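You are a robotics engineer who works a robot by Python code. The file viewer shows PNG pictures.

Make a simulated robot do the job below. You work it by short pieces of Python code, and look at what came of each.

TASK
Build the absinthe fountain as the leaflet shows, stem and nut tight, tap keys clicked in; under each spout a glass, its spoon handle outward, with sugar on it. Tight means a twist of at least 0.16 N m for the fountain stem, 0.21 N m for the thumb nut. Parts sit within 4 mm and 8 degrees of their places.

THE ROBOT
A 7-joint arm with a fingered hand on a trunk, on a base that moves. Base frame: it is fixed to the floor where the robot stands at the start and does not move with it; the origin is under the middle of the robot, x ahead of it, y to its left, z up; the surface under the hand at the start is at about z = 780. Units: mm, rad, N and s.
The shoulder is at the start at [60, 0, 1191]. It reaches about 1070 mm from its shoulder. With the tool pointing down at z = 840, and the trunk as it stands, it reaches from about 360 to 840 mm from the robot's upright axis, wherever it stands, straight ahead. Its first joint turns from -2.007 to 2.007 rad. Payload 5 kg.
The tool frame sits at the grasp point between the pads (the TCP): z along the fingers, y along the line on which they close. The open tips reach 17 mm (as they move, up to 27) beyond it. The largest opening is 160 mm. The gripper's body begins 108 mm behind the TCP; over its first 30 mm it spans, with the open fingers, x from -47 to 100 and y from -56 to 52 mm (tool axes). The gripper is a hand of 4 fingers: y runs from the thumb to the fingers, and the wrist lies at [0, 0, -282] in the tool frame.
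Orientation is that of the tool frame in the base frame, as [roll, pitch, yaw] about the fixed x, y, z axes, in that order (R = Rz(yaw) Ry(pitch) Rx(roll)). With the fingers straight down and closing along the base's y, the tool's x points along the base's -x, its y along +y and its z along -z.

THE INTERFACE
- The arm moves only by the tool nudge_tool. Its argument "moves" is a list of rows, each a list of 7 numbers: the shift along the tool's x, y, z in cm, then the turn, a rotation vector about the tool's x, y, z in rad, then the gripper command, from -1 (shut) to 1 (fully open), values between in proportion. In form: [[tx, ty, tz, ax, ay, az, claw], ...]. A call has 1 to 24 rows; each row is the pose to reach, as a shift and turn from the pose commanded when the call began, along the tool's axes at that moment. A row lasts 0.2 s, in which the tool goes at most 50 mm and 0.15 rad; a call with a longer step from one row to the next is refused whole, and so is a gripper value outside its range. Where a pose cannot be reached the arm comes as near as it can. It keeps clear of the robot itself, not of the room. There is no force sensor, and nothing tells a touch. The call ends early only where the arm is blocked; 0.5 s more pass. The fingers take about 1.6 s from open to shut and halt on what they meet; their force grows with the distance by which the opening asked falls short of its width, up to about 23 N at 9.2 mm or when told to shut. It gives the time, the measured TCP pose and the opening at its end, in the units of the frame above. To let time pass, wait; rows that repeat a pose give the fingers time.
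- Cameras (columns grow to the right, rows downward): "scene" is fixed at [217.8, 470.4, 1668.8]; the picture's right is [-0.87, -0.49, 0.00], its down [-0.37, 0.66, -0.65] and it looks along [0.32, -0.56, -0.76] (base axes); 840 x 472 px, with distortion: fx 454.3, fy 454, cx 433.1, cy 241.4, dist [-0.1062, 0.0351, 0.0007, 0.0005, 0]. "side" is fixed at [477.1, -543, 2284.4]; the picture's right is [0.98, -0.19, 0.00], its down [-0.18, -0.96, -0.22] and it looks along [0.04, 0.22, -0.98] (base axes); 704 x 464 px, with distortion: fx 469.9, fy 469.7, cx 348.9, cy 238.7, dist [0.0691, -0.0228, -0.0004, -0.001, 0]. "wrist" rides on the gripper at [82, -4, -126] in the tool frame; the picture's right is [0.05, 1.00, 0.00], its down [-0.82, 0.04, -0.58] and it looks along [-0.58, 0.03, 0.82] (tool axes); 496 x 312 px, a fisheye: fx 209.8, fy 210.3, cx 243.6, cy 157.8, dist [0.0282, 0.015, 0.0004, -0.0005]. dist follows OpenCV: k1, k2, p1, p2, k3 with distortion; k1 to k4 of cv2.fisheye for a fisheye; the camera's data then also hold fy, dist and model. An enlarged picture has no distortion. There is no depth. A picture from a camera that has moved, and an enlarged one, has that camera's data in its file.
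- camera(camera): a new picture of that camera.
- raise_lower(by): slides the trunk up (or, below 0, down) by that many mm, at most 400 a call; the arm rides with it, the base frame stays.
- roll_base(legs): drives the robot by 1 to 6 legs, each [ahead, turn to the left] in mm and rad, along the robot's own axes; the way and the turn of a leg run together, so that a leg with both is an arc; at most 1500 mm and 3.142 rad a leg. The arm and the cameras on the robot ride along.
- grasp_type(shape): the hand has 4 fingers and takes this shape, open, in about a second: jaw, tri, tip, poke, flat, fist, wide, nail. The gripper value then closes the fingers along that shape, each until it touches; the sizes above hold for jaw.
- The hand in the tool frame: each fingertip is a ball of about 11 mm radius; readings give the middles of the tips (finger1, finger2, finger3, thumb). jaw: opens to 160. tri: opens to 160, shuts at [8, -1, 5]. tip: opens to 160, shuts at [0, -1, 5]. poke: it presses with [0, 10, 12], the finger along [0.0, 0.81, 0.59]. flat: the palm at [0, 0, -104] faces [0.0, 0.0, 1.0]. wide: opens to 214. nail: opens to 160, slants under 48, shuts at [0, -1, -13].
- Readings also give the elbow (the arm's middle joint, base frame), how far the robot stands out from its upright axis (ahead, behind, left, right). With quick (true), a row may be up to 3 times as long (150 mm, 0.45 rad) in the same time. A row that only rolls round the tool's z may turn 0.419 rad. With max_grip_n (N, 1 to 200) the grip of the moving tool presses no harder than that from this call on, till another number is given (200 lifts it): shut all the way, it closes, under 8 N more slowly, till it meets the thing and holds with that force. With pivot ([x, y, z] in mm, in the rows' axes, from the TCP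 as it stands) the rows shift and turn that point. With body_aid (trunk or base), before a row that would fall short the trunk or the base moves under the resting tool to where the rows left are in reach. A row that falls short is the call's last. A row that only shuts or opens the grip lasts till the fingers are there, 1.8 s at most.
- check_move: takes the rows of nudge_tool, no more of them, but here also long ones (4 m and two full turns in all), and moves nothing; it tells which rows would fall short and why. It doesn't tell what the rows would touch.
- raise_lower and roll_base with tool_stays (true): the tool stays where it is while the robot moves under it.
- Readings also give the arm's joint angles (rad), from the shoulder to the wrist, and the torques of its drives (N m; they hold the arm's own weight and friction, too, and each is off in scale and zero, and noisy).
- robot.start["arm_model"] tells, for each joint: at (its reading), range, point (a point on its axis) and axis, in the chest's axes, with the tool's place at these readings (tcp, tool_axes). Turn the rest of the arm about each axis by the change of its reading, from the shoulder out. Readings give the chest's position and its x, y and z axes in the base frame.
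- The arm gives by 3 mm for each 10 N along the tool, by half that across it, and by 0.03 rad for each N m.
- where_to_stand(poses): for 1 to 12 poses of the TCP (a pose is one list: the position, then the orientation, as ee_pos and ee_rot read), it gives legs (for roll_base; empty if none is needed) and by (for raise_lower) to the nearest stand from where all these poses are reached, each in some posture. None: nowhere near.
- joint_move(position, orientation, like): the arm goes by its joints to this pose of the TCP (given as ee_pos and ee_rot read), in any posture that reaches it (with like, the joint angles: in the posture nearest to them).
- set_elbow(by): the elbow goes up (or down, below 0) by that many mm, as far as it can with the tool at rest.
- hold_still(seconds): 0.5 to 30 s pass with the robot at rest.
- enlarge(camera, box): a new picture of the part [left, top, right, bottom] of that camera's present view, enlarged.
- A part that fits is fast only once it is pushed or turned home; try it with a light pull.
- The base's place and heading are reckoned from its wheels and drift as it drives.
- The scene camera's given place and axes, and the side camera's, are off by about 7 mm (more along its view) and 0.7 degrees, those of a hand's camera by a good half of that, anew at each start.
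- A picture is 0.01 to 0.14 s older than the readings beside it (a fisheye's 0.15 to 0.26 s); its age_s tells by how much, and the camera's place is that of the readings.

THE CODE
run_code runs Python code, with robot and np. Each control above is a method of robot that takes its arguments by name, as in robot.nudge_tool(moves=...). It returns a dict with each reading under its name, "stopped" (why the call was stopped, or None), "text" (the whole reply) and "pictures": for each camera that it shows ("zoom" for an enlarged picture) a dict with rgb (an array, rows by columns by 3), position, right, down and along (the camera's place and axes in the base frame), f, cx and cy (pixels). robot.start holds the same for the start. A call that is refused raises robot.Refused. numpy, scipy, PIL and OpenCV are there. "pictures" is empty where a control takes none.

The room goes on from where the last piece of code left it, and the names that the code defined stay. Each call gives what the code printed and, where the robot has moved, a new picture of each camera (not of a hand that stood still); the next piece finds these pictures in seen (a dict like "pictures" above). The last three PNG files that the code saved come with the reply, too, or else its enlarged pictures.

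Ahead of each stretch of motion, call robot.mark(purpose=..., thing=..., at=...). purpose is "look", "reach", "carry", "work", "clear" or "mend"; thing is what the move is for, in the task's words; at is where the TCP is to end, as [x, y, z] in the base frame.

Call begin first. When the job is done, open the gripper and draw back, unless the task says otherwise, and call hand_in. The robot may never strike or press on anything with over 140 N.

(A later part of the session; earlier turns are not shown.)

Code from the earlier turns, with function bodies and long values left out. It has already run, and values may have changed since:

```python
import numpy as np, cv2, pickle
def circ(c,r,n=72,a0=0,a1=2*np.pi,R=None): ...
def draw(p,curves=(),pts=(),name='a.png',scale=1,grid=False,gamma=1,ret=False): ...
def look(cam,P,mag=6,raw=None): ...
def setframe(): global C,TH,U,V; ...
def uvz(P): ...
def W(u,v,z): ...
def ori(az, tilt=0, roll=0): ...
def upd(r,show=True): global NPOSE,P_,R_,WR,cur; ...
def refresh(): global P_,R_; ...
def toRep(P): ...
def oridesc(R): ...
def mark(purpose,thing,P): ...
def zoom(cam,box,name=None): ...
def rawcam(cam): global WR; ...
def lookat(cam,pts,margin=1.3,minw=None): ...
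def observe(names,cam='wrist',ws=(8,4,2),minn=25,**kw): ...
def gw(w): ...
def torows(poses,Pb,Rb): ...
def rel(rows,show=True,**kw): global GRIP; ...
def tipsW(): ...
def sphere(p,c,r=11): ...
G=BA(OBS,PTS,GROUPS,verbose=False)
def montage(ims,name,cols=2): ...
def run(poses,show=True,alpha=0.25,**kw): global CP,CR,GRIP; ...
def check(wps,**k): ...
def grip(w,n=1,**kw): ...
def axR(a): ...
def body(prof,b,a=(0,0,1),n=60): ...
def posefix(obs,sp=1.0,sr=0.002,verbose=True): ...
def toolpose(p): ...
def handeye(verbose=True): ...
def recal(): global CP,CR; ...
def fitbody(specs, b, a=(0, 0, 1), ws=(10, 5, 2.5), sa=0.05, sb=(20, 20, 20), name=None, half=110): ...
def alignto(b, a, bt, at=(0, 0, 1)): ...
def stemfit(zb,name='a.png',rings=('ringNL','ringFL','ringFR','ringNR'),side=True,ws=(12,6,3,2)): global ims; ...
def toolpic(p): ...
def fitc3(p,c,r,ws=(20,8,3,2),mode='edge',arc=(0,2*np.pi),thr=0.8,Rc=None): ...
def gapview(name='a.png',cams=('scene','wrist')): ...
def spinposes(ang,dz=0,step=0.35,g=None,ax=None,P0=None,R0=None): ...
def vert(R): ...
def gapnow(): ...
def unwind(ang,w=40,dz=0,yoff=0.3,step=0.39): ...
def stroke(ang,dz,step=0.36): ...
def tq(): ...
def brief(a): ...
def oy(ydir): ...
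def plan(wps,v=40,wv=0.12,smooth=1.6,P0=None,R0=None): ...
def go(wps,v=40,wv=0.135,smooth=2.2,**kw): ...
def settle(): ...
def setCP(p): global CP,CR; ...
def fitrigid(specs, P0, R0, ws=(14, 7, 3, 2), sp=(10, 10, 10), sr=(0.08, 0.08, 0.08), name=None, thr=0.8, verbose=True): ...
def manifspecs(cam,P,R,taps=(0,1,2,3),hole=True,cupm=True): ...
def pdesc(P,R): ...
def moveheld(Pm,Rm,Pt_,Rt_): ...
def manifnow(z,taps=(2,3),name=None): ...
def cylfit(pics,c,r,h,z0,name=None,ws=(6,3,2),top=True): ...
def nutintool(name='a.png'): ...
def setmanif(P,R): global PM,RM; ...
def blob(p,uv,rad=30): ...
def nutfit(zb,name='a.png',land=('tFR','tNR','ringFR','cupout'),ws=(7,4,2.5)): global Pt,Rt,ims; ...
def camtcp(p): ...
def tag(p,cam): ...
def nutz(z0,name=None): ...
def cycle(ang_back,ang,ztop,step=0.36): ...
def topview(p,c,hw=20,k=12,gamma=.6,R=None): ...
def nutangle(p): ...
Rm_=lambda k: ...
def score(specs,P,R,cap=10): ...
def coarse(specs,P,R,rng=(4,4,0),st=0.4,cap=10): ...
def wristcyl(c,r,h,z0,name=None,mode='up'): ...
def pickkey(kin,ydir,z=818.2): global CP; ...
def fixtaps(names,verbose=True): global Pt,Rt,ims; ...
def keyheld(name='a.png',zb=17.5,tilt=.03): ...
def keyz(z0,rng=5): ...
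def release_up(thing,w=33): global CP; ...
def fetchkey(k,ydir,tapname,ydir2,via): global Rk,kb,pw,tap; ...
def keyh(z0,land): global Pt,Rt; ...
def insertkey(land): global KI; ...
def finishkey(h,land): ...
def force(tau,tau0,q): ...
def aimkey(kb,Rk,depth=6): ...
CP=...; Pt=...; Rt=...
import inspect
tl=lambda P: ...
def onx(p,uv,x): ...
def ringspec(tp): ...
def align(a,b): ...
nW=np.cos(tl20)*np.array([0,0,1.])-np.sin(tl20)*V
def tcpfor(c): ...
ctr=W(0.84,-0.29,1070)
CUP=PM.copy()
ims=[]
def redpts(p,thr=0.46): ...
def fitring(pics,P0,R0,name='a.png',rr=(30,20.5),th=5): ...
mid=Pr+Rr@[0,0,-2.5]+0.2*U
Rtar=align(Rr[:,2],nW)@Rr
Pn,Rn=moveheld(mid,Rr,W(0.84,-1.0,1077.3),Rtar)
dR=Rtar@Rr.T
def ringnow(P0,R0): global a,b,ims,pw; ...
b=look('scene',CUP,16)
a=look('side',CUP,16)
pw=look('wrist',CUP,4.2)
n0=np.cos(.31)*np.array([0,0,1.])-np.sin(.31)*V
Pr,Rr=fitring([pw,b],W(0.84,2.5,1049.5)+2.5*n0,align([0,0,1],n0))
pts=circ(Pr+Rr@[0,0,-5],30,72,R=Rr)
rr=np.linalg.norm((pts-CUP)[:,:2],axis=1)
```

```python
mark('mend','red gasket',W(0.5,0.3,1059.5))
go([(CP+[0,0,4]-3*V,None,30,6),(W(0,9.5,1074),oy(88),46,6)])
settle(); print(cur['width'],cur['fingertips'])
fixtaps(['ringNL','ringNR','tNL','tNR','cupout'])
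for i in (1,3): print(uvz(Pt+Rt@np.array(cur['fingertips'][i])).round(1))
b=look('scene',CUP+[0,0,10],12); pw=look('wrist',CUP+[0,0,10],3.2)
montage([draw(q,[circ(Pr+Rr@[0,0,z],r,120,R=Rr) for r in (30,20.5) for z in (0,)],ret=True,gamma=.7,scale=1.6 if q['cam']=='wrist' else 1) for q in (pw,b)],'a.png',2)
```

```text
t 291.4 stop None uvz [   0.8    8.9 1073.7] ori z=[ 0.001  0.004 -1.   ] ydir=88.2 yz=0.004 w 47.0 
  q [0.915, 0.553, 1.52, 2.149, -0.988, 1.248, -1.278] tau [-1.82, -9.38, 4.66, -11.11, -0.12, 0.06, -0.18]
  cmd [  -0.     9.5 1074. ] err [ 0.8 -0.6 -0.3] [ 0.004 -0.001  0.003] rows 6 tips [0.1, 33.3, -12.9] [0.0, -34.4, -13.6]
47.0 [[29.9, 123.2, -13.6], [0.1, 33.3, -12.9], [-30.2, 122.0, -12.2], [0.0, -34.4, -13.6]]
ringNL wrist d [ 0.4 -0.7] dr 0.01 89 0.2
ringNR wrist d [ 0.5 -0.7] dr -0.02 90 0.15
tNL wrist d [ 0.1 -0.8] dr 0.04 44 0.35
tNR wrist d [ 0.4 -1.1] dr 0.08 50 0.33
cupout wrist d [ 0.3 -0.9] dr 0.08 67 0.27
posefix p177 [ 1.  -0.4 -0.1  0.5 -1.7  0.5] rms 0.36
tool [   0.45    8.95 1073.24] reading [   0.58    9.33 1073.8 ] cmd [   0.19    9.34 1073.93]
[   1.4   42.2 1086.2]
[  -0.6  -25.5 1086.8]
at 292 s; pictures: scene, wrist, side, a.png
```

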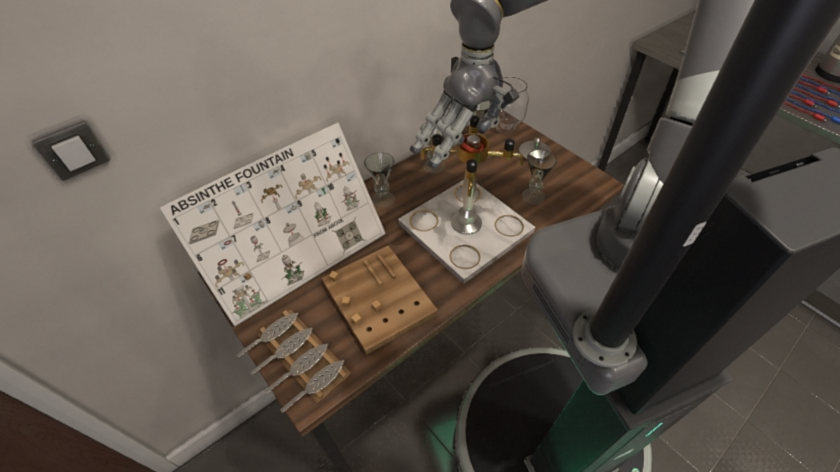

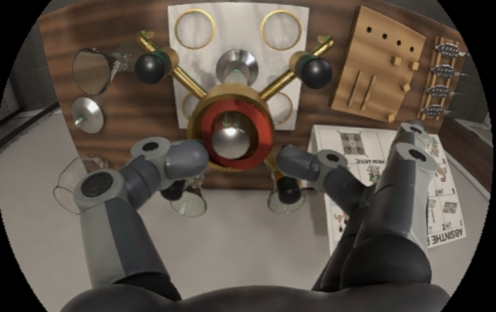

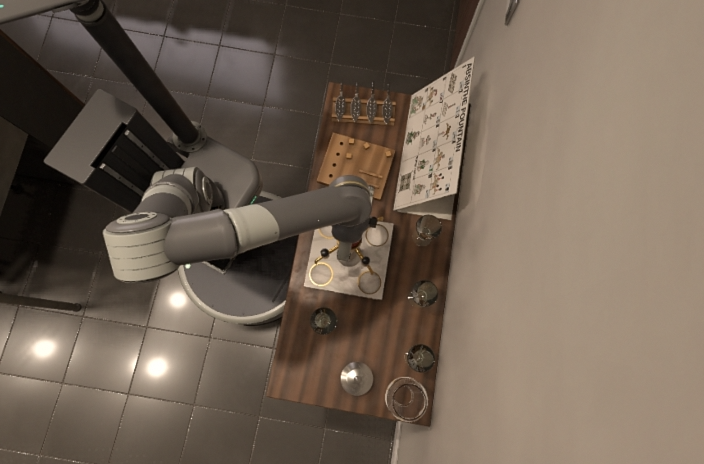

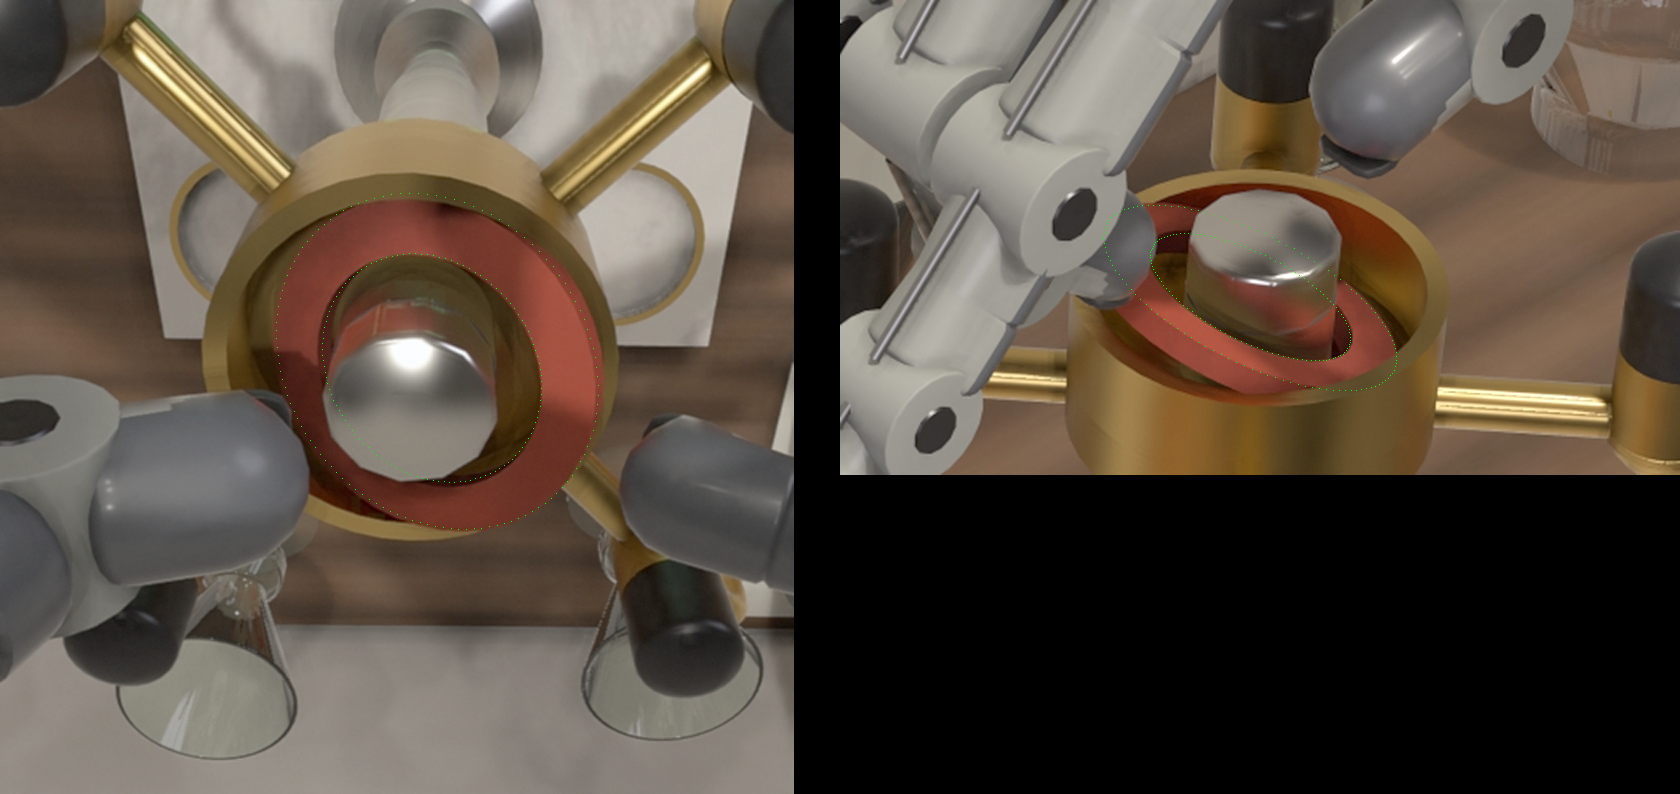

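```python
d0=CP-Pt
go([(W(0,7.3,1069)+d0,None,None,5),(W(0,6.8,1059.8)+d0,None,None,5),(W(0,-0.2,1059.5)+d0,None,None,2.5)],alpha=0)
settle()
fixtaps(['ringNL','ringNR','tNL','tNR','cupout'])
for i in (1,3): print(uvz(Pt+Rt@np.array(cur['fingertips'][i])).round(1))
b=look('scene',CUP+[0,0,3],12); pw=look('wrist',CUP+[0,0,3],3.2)
montage([draw(q,[circ(Pr+Rr@[0,0,z],r,120,R=Rr) for r in (30,20.5) for z in (0,)],ret=True,gamma=.7,scale=1.6 if q['cam']=='wrist' else 1) for q in (pw,b)],'a.png',2)
```

```text
t 293.7 stop None uvz [   0.3   -0.  1060.8] ori z=[ 0.001  0.004 -1.   ] ydir=88.2 yz=0.004 w 47.3 
  q [0.909, 0.576, 1.494, 2.166, -1.016, 1.222, -1.26] tau [-2.24, -9.59, 4.75, -10.44, -0.13, 0.04, -0.06]
  cmd [  -0.3    0.2 1060.2] err [ 0.6 -0.2  0.6] [ 0.003 -0.001  0.002] rows 8 tips [0.1, 33.3, -12.9] [0.0, -34.4, -13.6]
ringNL wrist d [ 0.3 -0.8] dr 0.05 90 0.15
ringNR wrist d [ 0.6 -1. ] dr 0.06 90 0.23
tNL wrist d [ 0.8 -1. ] dr -0.14 42 0.31
tNR wrist d [ 1.1 -1.6] dr 0.12 51 0.34
cupout wrist d [ 1.3 -1.1] dr 0.15 69 0.23
posefix p179 [ 0.9 -1.6 -0.4 -1.9 -2.   2. ] rms 0.51
tool [  -0.02    0.47 1059.82] reading [   0.21   -0.06 1060.8 ] cmd [  -0.26    0.2  1060.18]
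[   0.9   33.7 1072.8]
[  -1.1  -33.9 1073.4]
at 294 s; pictures: scene, wrist, side, a.png
```

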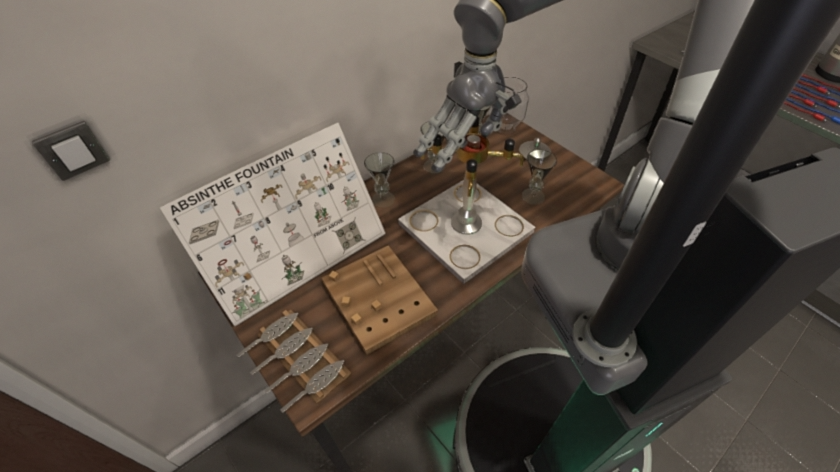

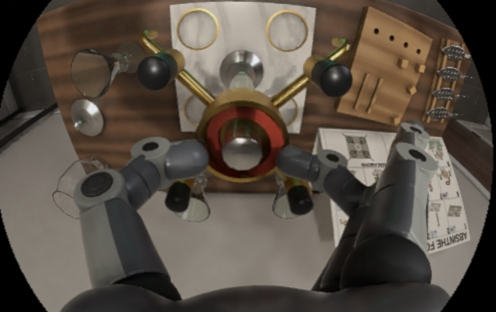

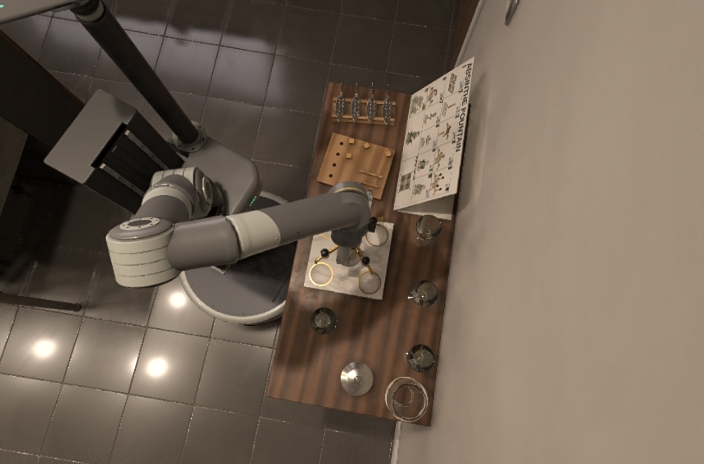

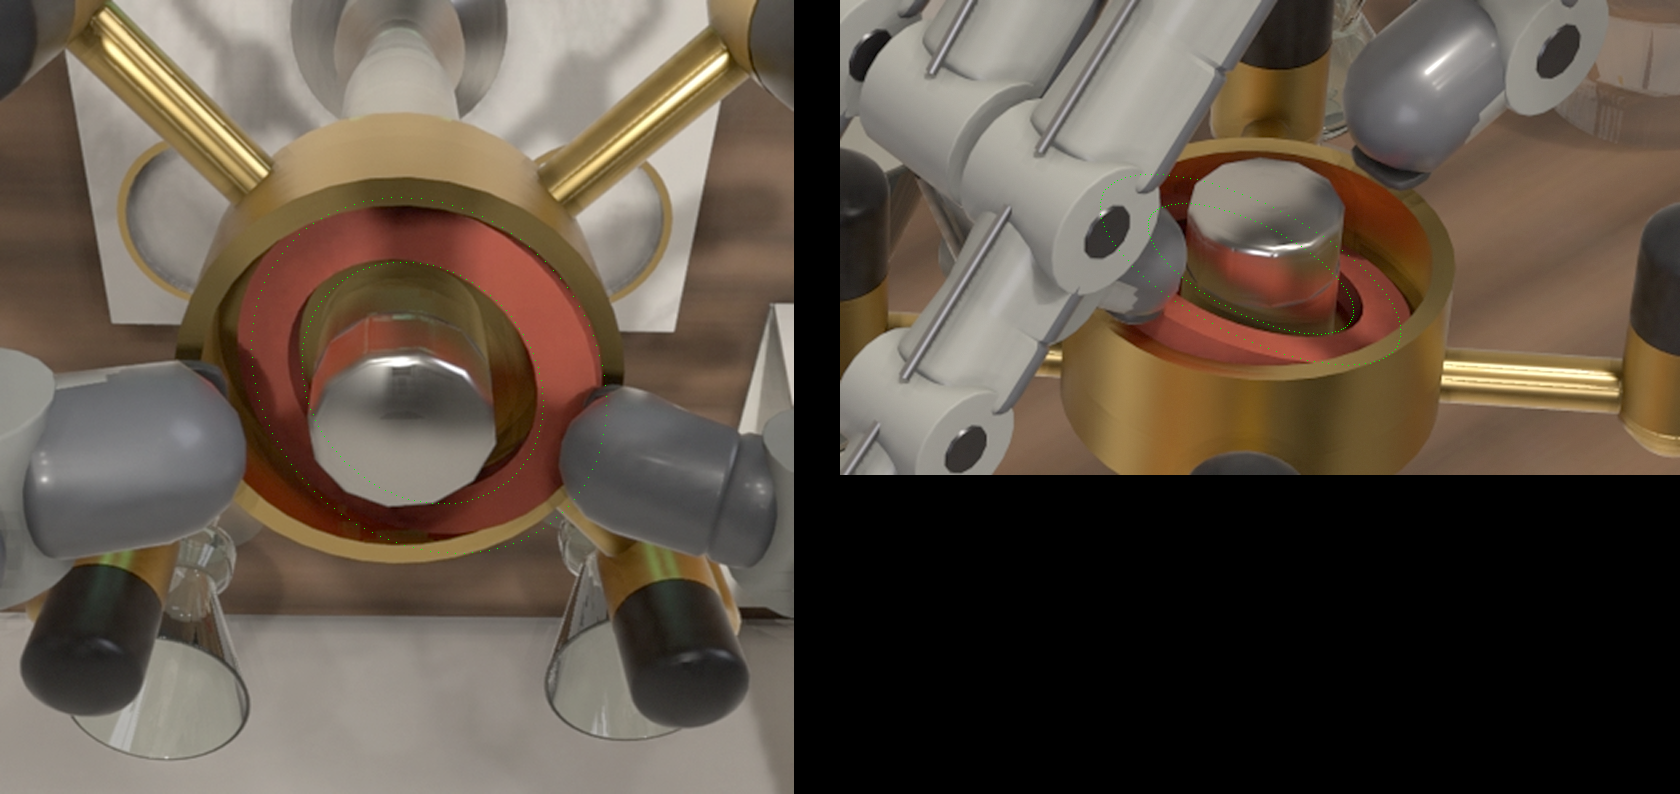

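```python
n0=np.cos(.31)*np.array([0,0,1.])-np.sin(.31)*V
Pr,Rr=fitring([pw,b],W(0.84,1.5,1049.5)+2.5*n0,align([0,0,1],n0))
def ringrep():
    for z in (-5,0):
        pts=circ(Pr+Rr@[0,0,z],30,72,R=Rr); rr=np.linalg.norm((pts-CUP)[:,:2],axis=1)
        for i in (pts[:,2].argmax(),pts[:,2].argmin(),rr.argmax()): print(z,uvz(pts[i]).round(1),rr[i].round(1))
ringrep()
```

```text
inl 0.34 mid [   0.3     2.02 1049.59] n [-0.015 -0.317  0.948]
-5 [   2.7   31.2 1056.7] 31.5
-5 [  -2.   -25.5 1037.7] 25.4
-5 [ -19.1   24.5 1054.2] 31.9
0 [   2.6   29.6 1061.5] 29.9
0 [  -2.1  -27.1 1042.5] 27.0
0 [ -27.    13.1 1055.5] 30.9
at 294 s; pictures: a.png
```

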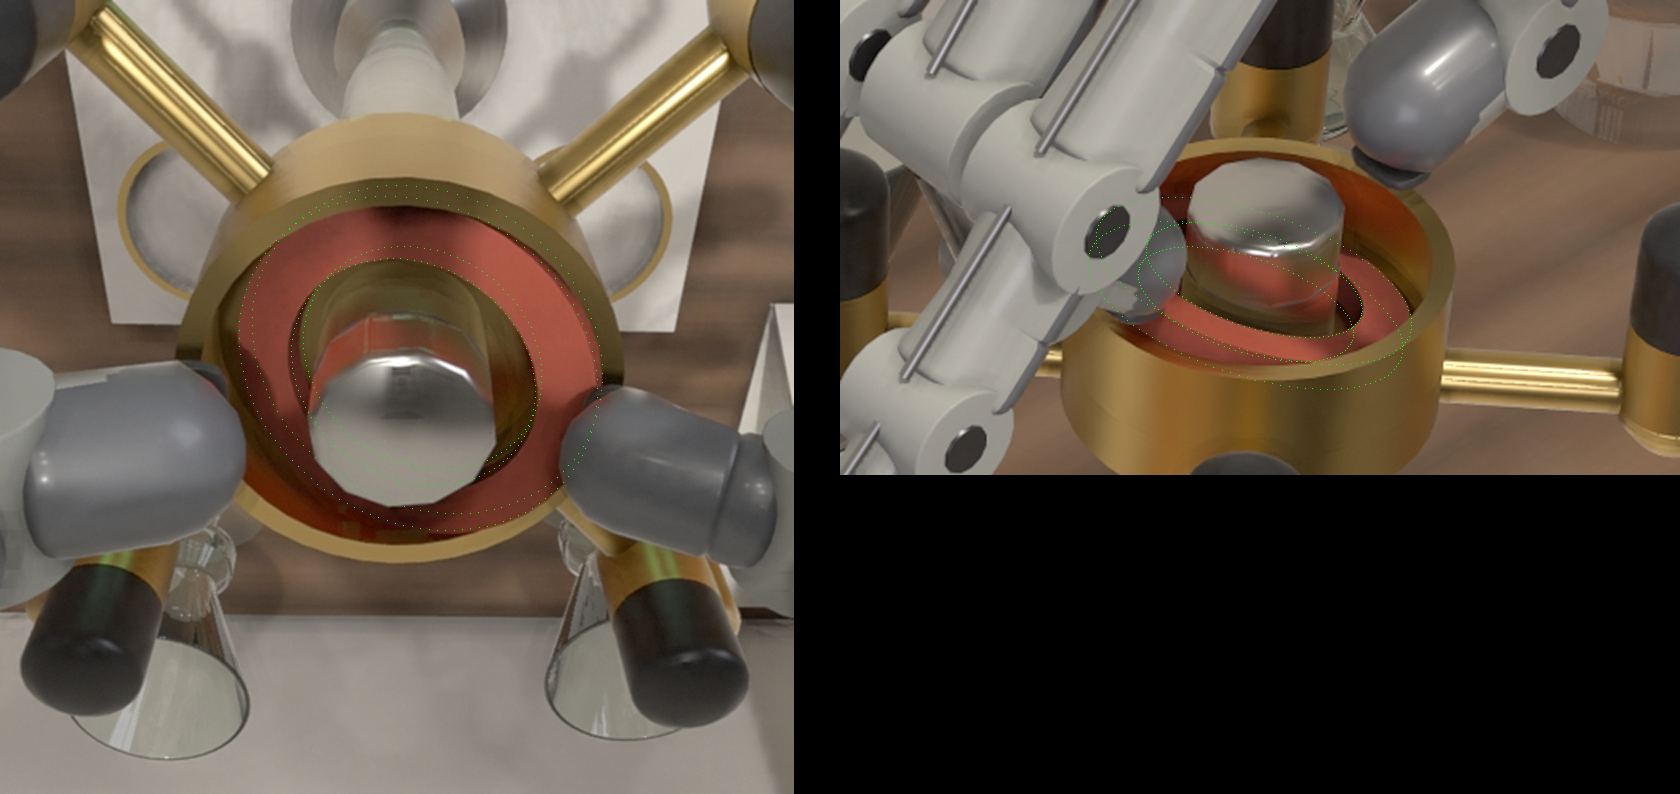

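```python
go([(CP-4.3*V-[0,0,1.2]+0.5*U,None,None,2)],alpha=0)
settle()
fixtaps(['ringNL','ringNR','tNL','tNR','cupout'])
for i in (1,3): print(uvz(Pt+Rt@np.array(cur['fingertips'][i])).round(1))
b=look('scene',CUP+[0,0,3],12); pw=look('wrist',CUP+[0,0,3],3.2)
montage([draw(q,[circ(CUP-[0,0,13],r,120) for r in (30,20.5) for z in (0,)],ret=True,gamma=.7,scale=1.6 if q['cam']=='wrist' else 1) for q in (pw,b)],'a.png',2)
```

```text
t 295.5 stop None uvz [   0.1   -4.8 1059. ] ori z=[ 0.001  0.004 -1.   ] ydir=88.2 yz=0.004 w 47.3 
  q [0.923, 0.578, 1.494, 2.168, -1.018, 1.222, -1.271] tau [-1.07, -10.19, 5.28, -10.43, -0.08, -0.15, -0.08]
  cmd [   0.2   -4.1 1059. ] err [-0.1 -0.7  0. ] [ 0.003 -0.001  0.002] rows 5 tips [0.1, 33.3, -12.9] [0.0, -34.4, -13.6]
ringNL wrist d [ 0.8 -1. ] dr 0.01 90 0.13
ringNR wrist d [ 0.9 -0.8] dr 0.0 85 0.31
tNL wrist d [ 0.5 -1. ] dr -0.14 43 0.34
tNR wrist d [ 0.8 -0.9] dr 0.0 50 0.31
cupout wrist d [ 0.5 -0.8] dr -0.06 70 0.21
posefix p181 [ 0.6 -0.5 -0.8  0.7 -0.4  0.6] rms 0.37
tool [  -0.37   -4.51 1059.44] reading [   0.18   -4.91 1059.  ] cmd [   0.24   -4.1  1058.98]
[   0.6   28.8 1072.4]
[  -1.5  -38.9 1073. ]
at 296 s; pictures: scene, wrist, side, a.png
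```

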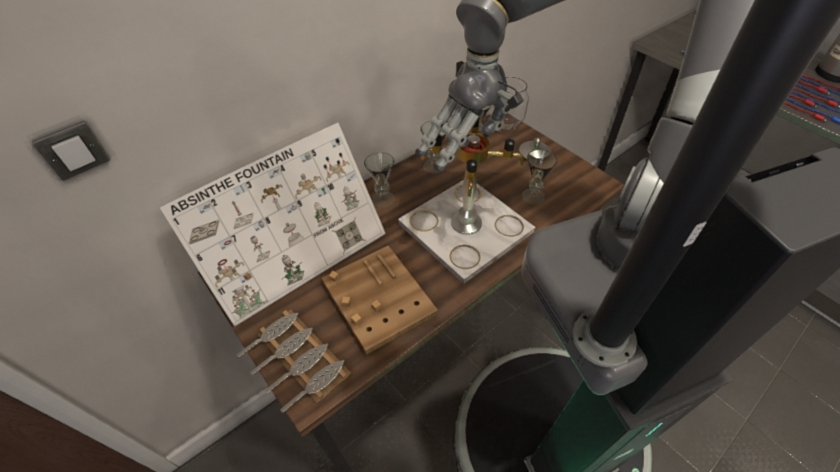

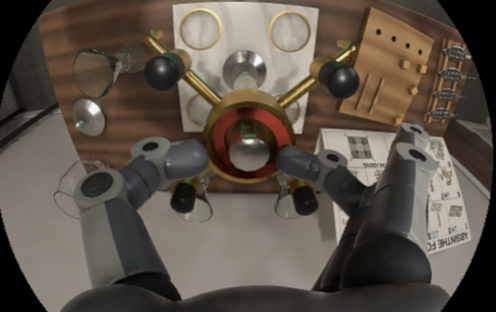

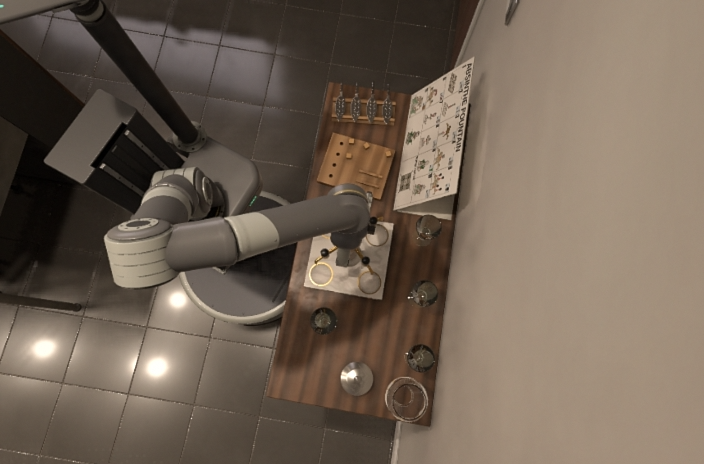

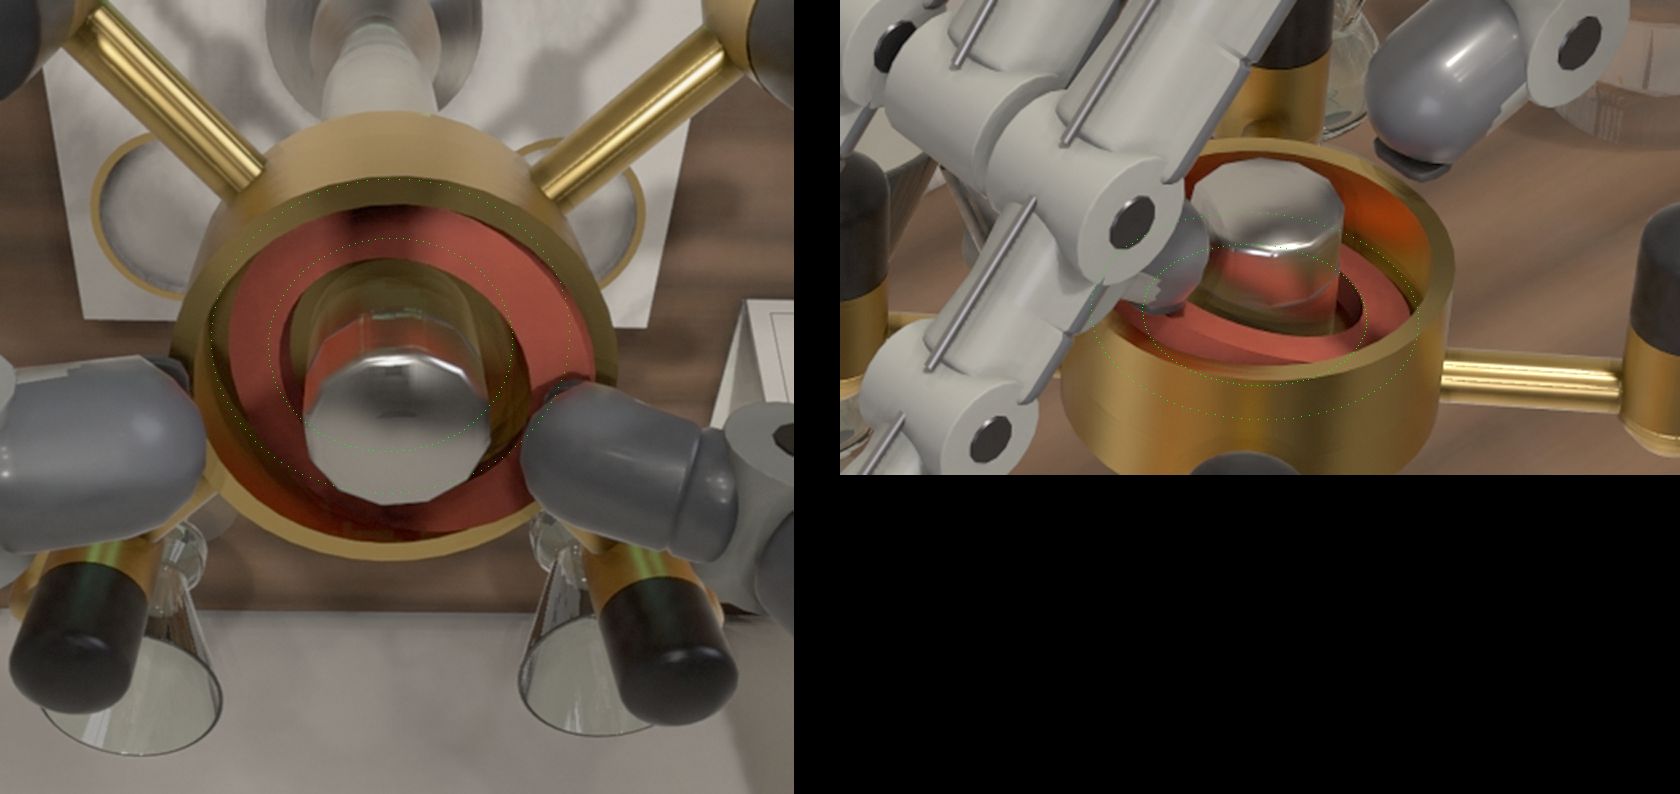

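```python
n0=np.cos(.26)*np.array([0,0,1.])-np.sin(.26)*V
Pr,Rr=fitring([pw,b],W(0.84,1.2,1048)+2.5*n0,align([0,0,1],n0)); ringrep()
```

```text
inl 0.35 mid [   0.31    1.96 1049.6 ] n [-0.014 -0.316  0.949]
-5 [   2.7   31.1 1056.7] 31.5
-5 [  -2.   -25.6 1037.7] 25.5
-5 [ -19.2   24.5 1054.2] 31.8
0 [   2.6   29.5 1061.5] 29.9
0 [  -2.1  -27.2 1042.5] 27.1
0 [ -27.    13.1 1055.5] 30.9
at 296 s; pictures: a.png
```

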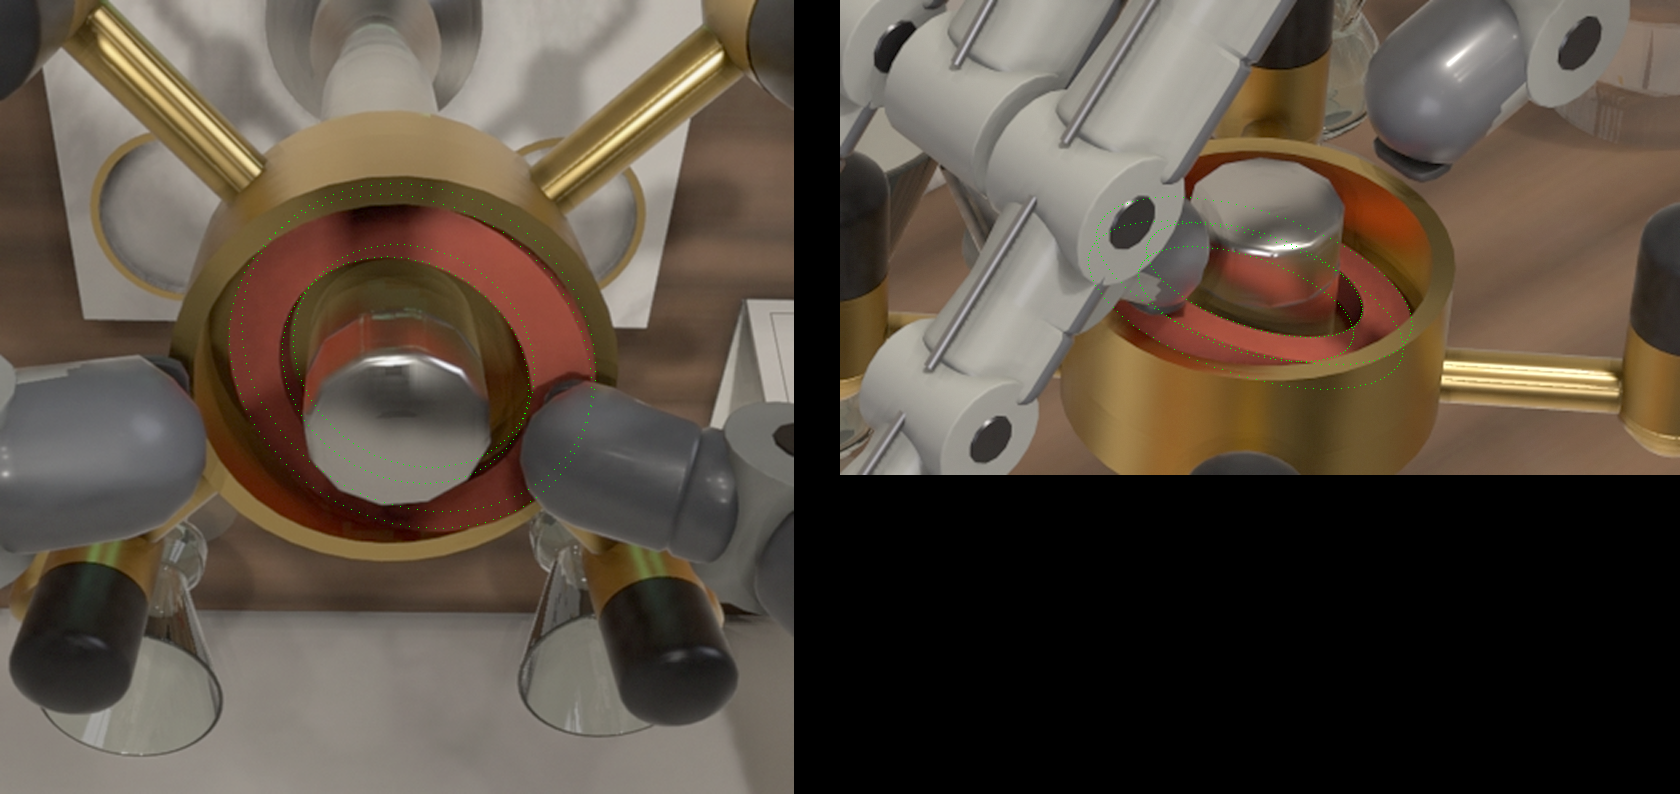

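```python
go([(CP-1.5*V-[0,0,6],None,None,2)],alpha=0)
settle()
fixtaps(['ringNL','ringNR','tNL','tNR','cupout'])
for i in (1,3): print(uvz(Pt+Rt@np.array(cur['fingertips'][i])).round(1))
b=look('scene',CUP+[0,0,3],12); pw=look('wrist',CUP+[0,0,3],3.2)
montage([draw(q,[circ(CUP-[0,0,13],r,120) for r in (30,20.5) for z in (0,)],ret=True,gamma=.7,scale=1.6 if q['cam']=='wrist' else 1) for q in (pw,b)],'a.png',2)
```

```text
t 297.6 stop None uvz [   1.2   -6.7 1053.9] ori z=[ 0.001  0.002 -1.   ] ydir=88.2 yz=0.002 w 42.2 
  q [0.906, 0.583, 1.471, 2.171, -1.026, 1.208, -1.26] tau [-1.83, -10.11, 4.51, -9.12, 0.03, -0.26, -0.09]
  cmd [   0.2   -5.6 1053. ] err [ 1.  -1.1  0.9] [ 0.001 -0.001  0.002] rows 6 tips [0.1, 33.3, -12.9] [0.0, -34.4, -13.6]
ringNL wrist d [ 0.3 -1.6] dr 0.06 90 0.14
ringNR wrist d [ 0.5 -1.5] dr 0.1 81 0.26
tNL wrist d [ 0.  -1.2] dr -0.1 47 0.41
tNR wrist d [ 0.4 -1.2] dr -0.14 46 0.4
cupout wrist d [ 0.4 -1.2] dr 0.1 70 0.24
posefix p183 [ 1.  -0.4 -0.2  1.2 -0.2  1.8] rms 0.41
tool [   0.72   -5.95 1053.03] reading [   1.22   -6.44 1054.  ] cmd [   0.24   -5.6  1052.98]
[   1.7   27.4 1065.9]
[  -0.4  -40.3 1066.7]
at 298 s; pictures: scene, wrist, side, a.png
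```

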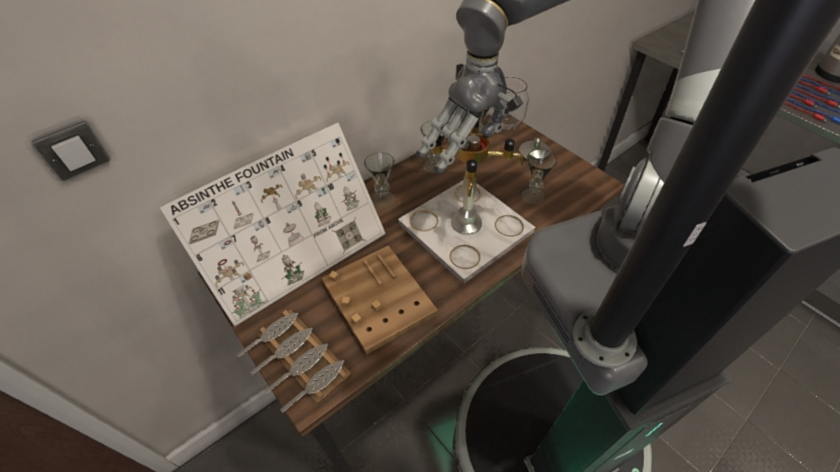

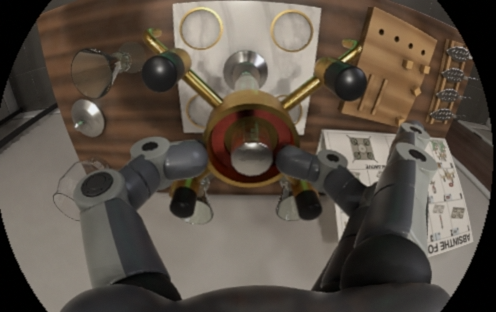

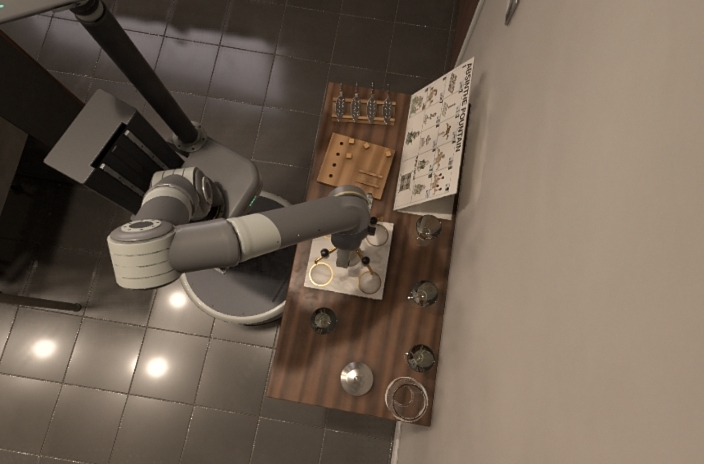

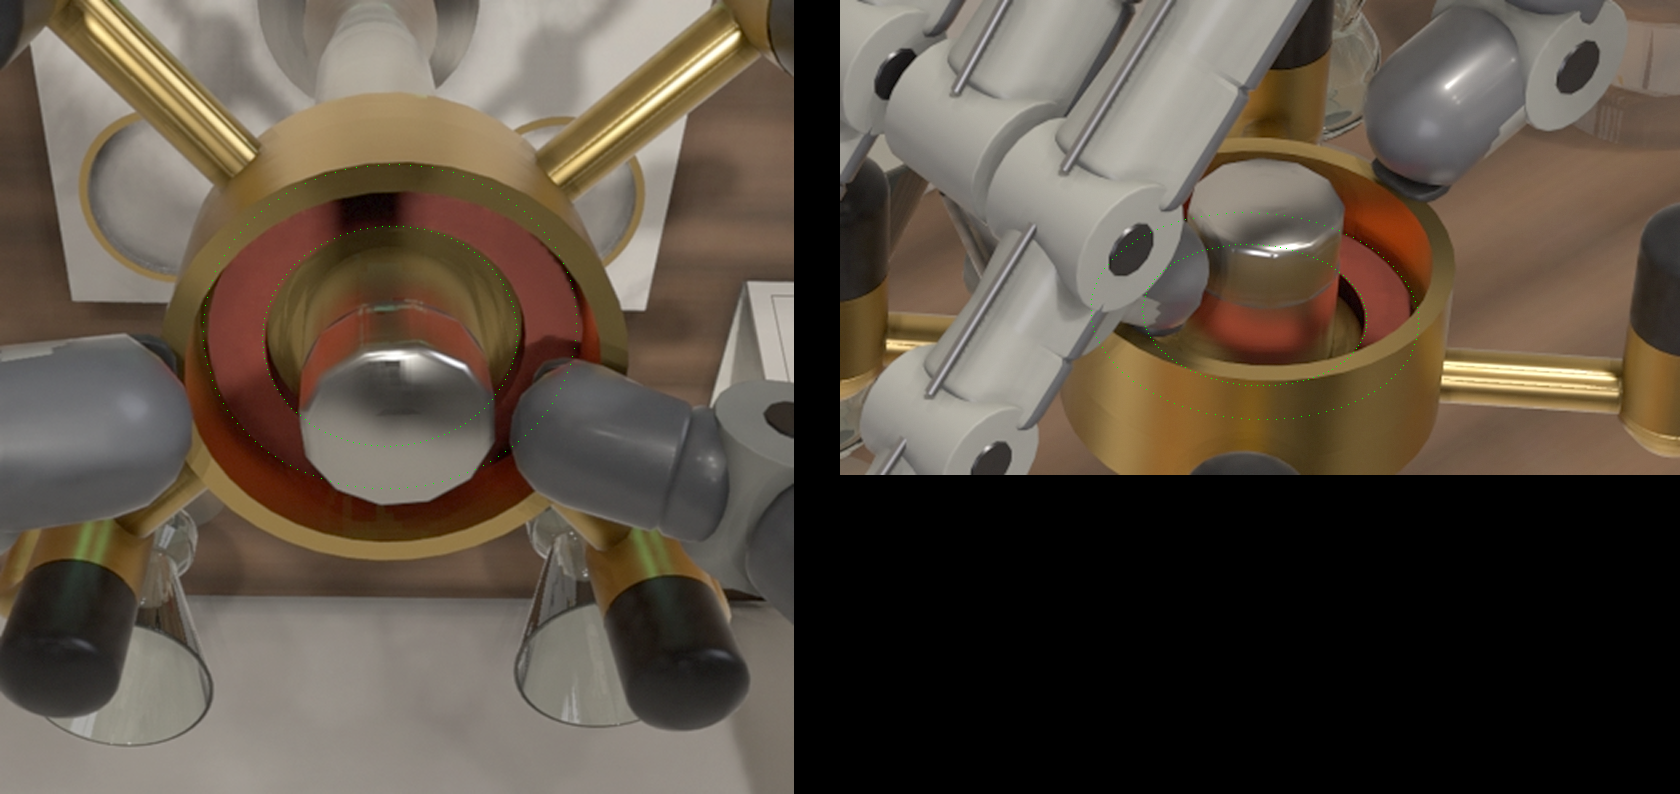

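```python
RS=np.array(G['resrim'][:3]); print(G['resrim'],uvz(RS))
prof=[(29.7,0),(29.7,18),(57.5,55),(57.5,120),(45.5,161)]
base=RS.copy(); base[2]=780.5
b=look('scene',base+[0,0,80],5.5); a=look('side',base+[0,0,80],6); pw=look('wrist',base+[0,0,80],4)
cs=[circ(base+[0,0,h],r,100) for r,h in prof]
montage([draw(q,cs,ret=True,gamma=.8,scale=1.1) for q in (b,a,pw)]+[draw(b,[],ret=True,gamma=.8,scale=1.1)],'a.png',2)
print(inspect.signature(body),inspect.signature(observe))
```

```text
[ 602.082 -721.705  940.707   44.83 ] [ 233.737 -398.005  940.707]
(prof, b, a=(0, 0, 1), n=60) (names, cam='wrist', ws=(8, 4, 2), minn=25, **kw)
at 298 s; pictures: a.png
```

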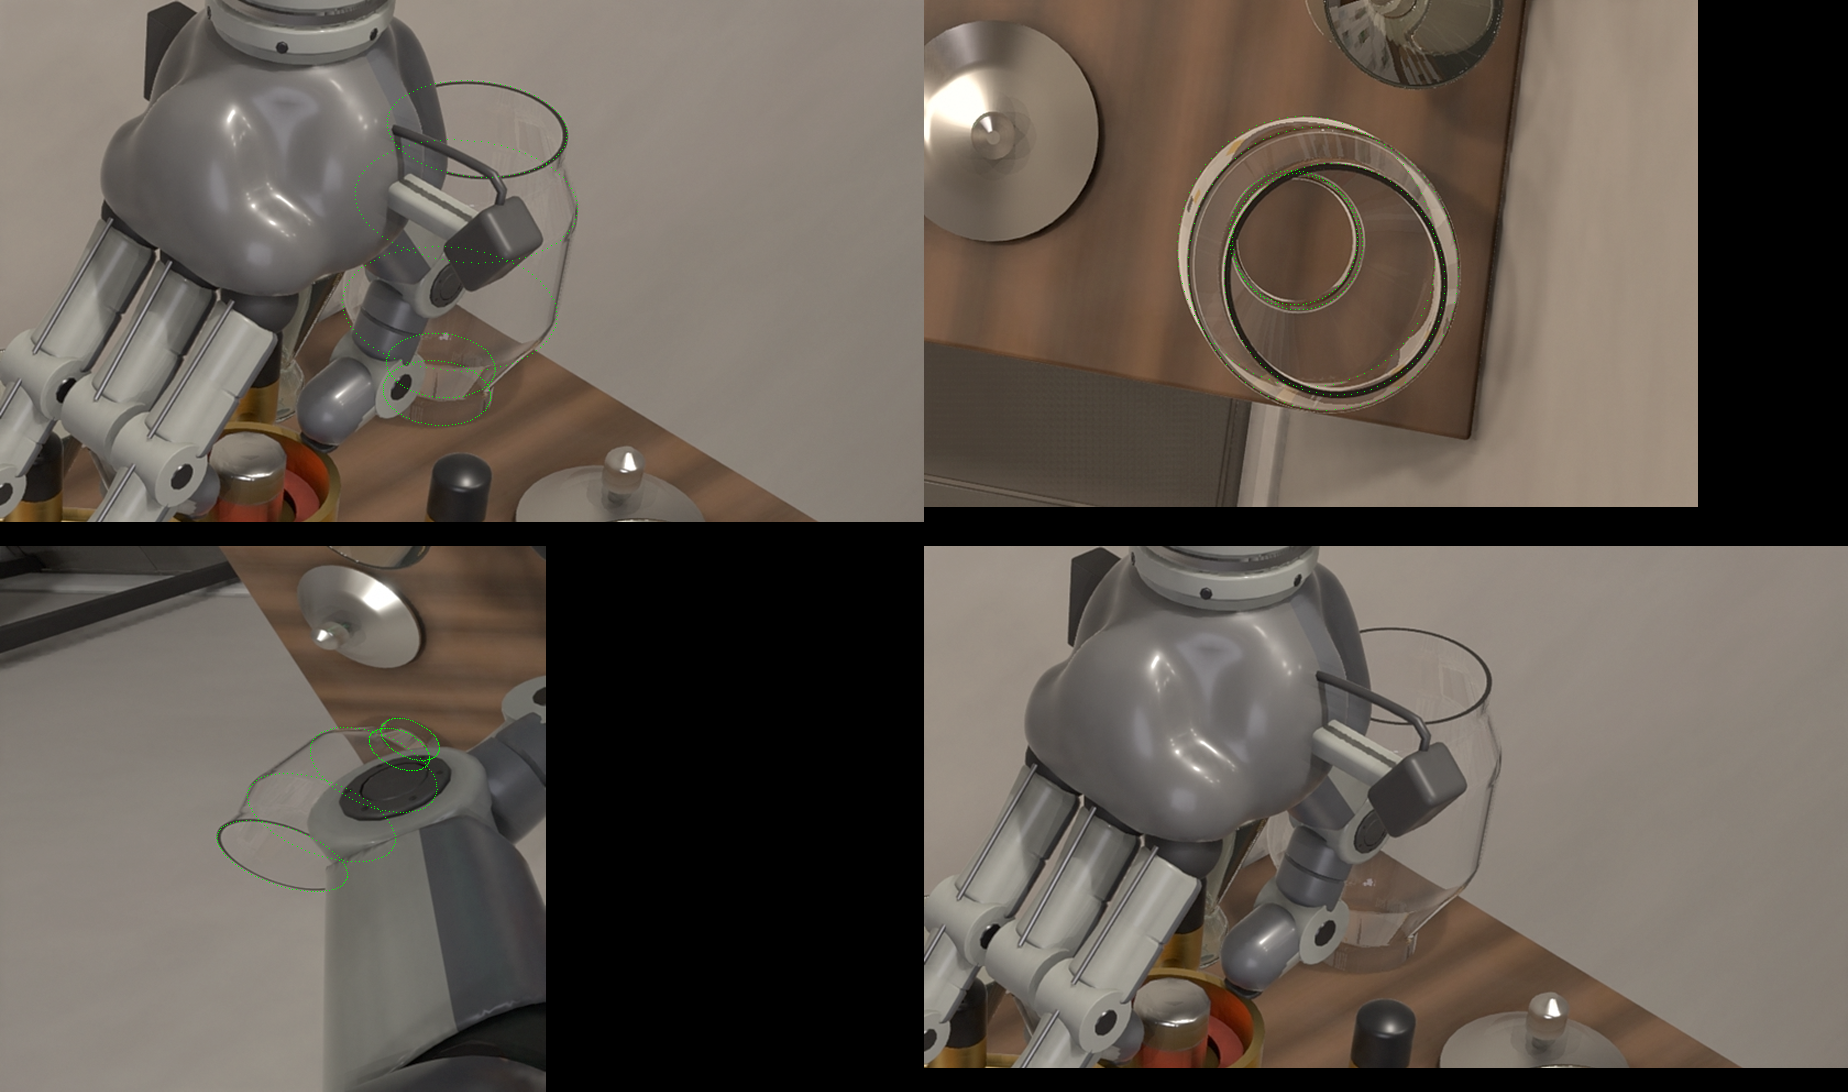

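```python
ru,rv,_=uvz(RS)
RR_=oy(135)
wps=[(CP+[0,0,30]+2*V,None,None,15),(W(40,-70,1115),oy(100),None),(W(ru-25,rv+40,1030),RR_,None),(W(ru,rv,985),RR_,None,25)]
check(wps+[(W(ru,rv,872),RR_,None)])
mark('reach','glass reservoir',W(ru,rv,872))
go(wps)
upd(robot.grasp_type(shape='jaw')); GRIP=1.
print(cur['fingertips'])
pw=look('wrist',RS-[0,0,40],2)
b=look('scene',base+[0,0,130],4); a=look('side',base+[0,0,130],5)
montage([draw(q,cs,ret=True,gamma=.8,scale=1.1) for q in (b,a,pw)],'a.png',2)
```

```text
would fall short: row 14, 15, 16, 17, 18, 19, 20 (row 14: joint 7 at its end (1 is at the shoulder); short by 5.0 mm and 0.017 rad; another posture of the arm reaches the last pose; with body_aid the robot looks for a place from which the rows are in reach)
fingertips at the last pose, as now bent (base frame): [[515.0, -631.0, 885.0], [579.0, -702.0, 884.0], [571.0, -608.0, 884.0], [606.0, -764.0, 886.0]]
t 301.6 stop None uvz [ 208.6 -357.6 1025.4] ori z=[-0.    -0.003 -1.   ] ydir=134.2 yz=-0.002 w 46.8 
  q [0.651, 1.178, 1.168, 0.983, -1.58, 1.785, -3.012] tau [-1.56, -31.96, 7.51, -8.55, -0.24, -0.07, -0.06]
  cmd [ 233.7 -398.   985. ] err [-25.1  40.4  40.4] [-0.003  0.    -0.014] rows 18 tips [0.1, 33.3, -12.9] [0.5, -35.5, -12.9]
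t 302.5 stop None uvz [ 208.4 -357.8 1025.6] ori z=[ 0.001 -0.004 -1.   ] ydir=134.2 yz=-0.004 w 159.3 
  q [0.651, 1.178, 1.168, 0.984, -1.58, 1.784, -3.009] tau [-1.09, -30.96, 7.4, -7.36, -0.2, -0.08, -0.04]
[[29.8, 91.7, 6.3], [0.5, 90.2, 5.7], [-29.6, 91.2, 6.1], [-0.2, -90.9, 4.8]]
at 302 s; pictures: scene, wrist, side, a.png
```

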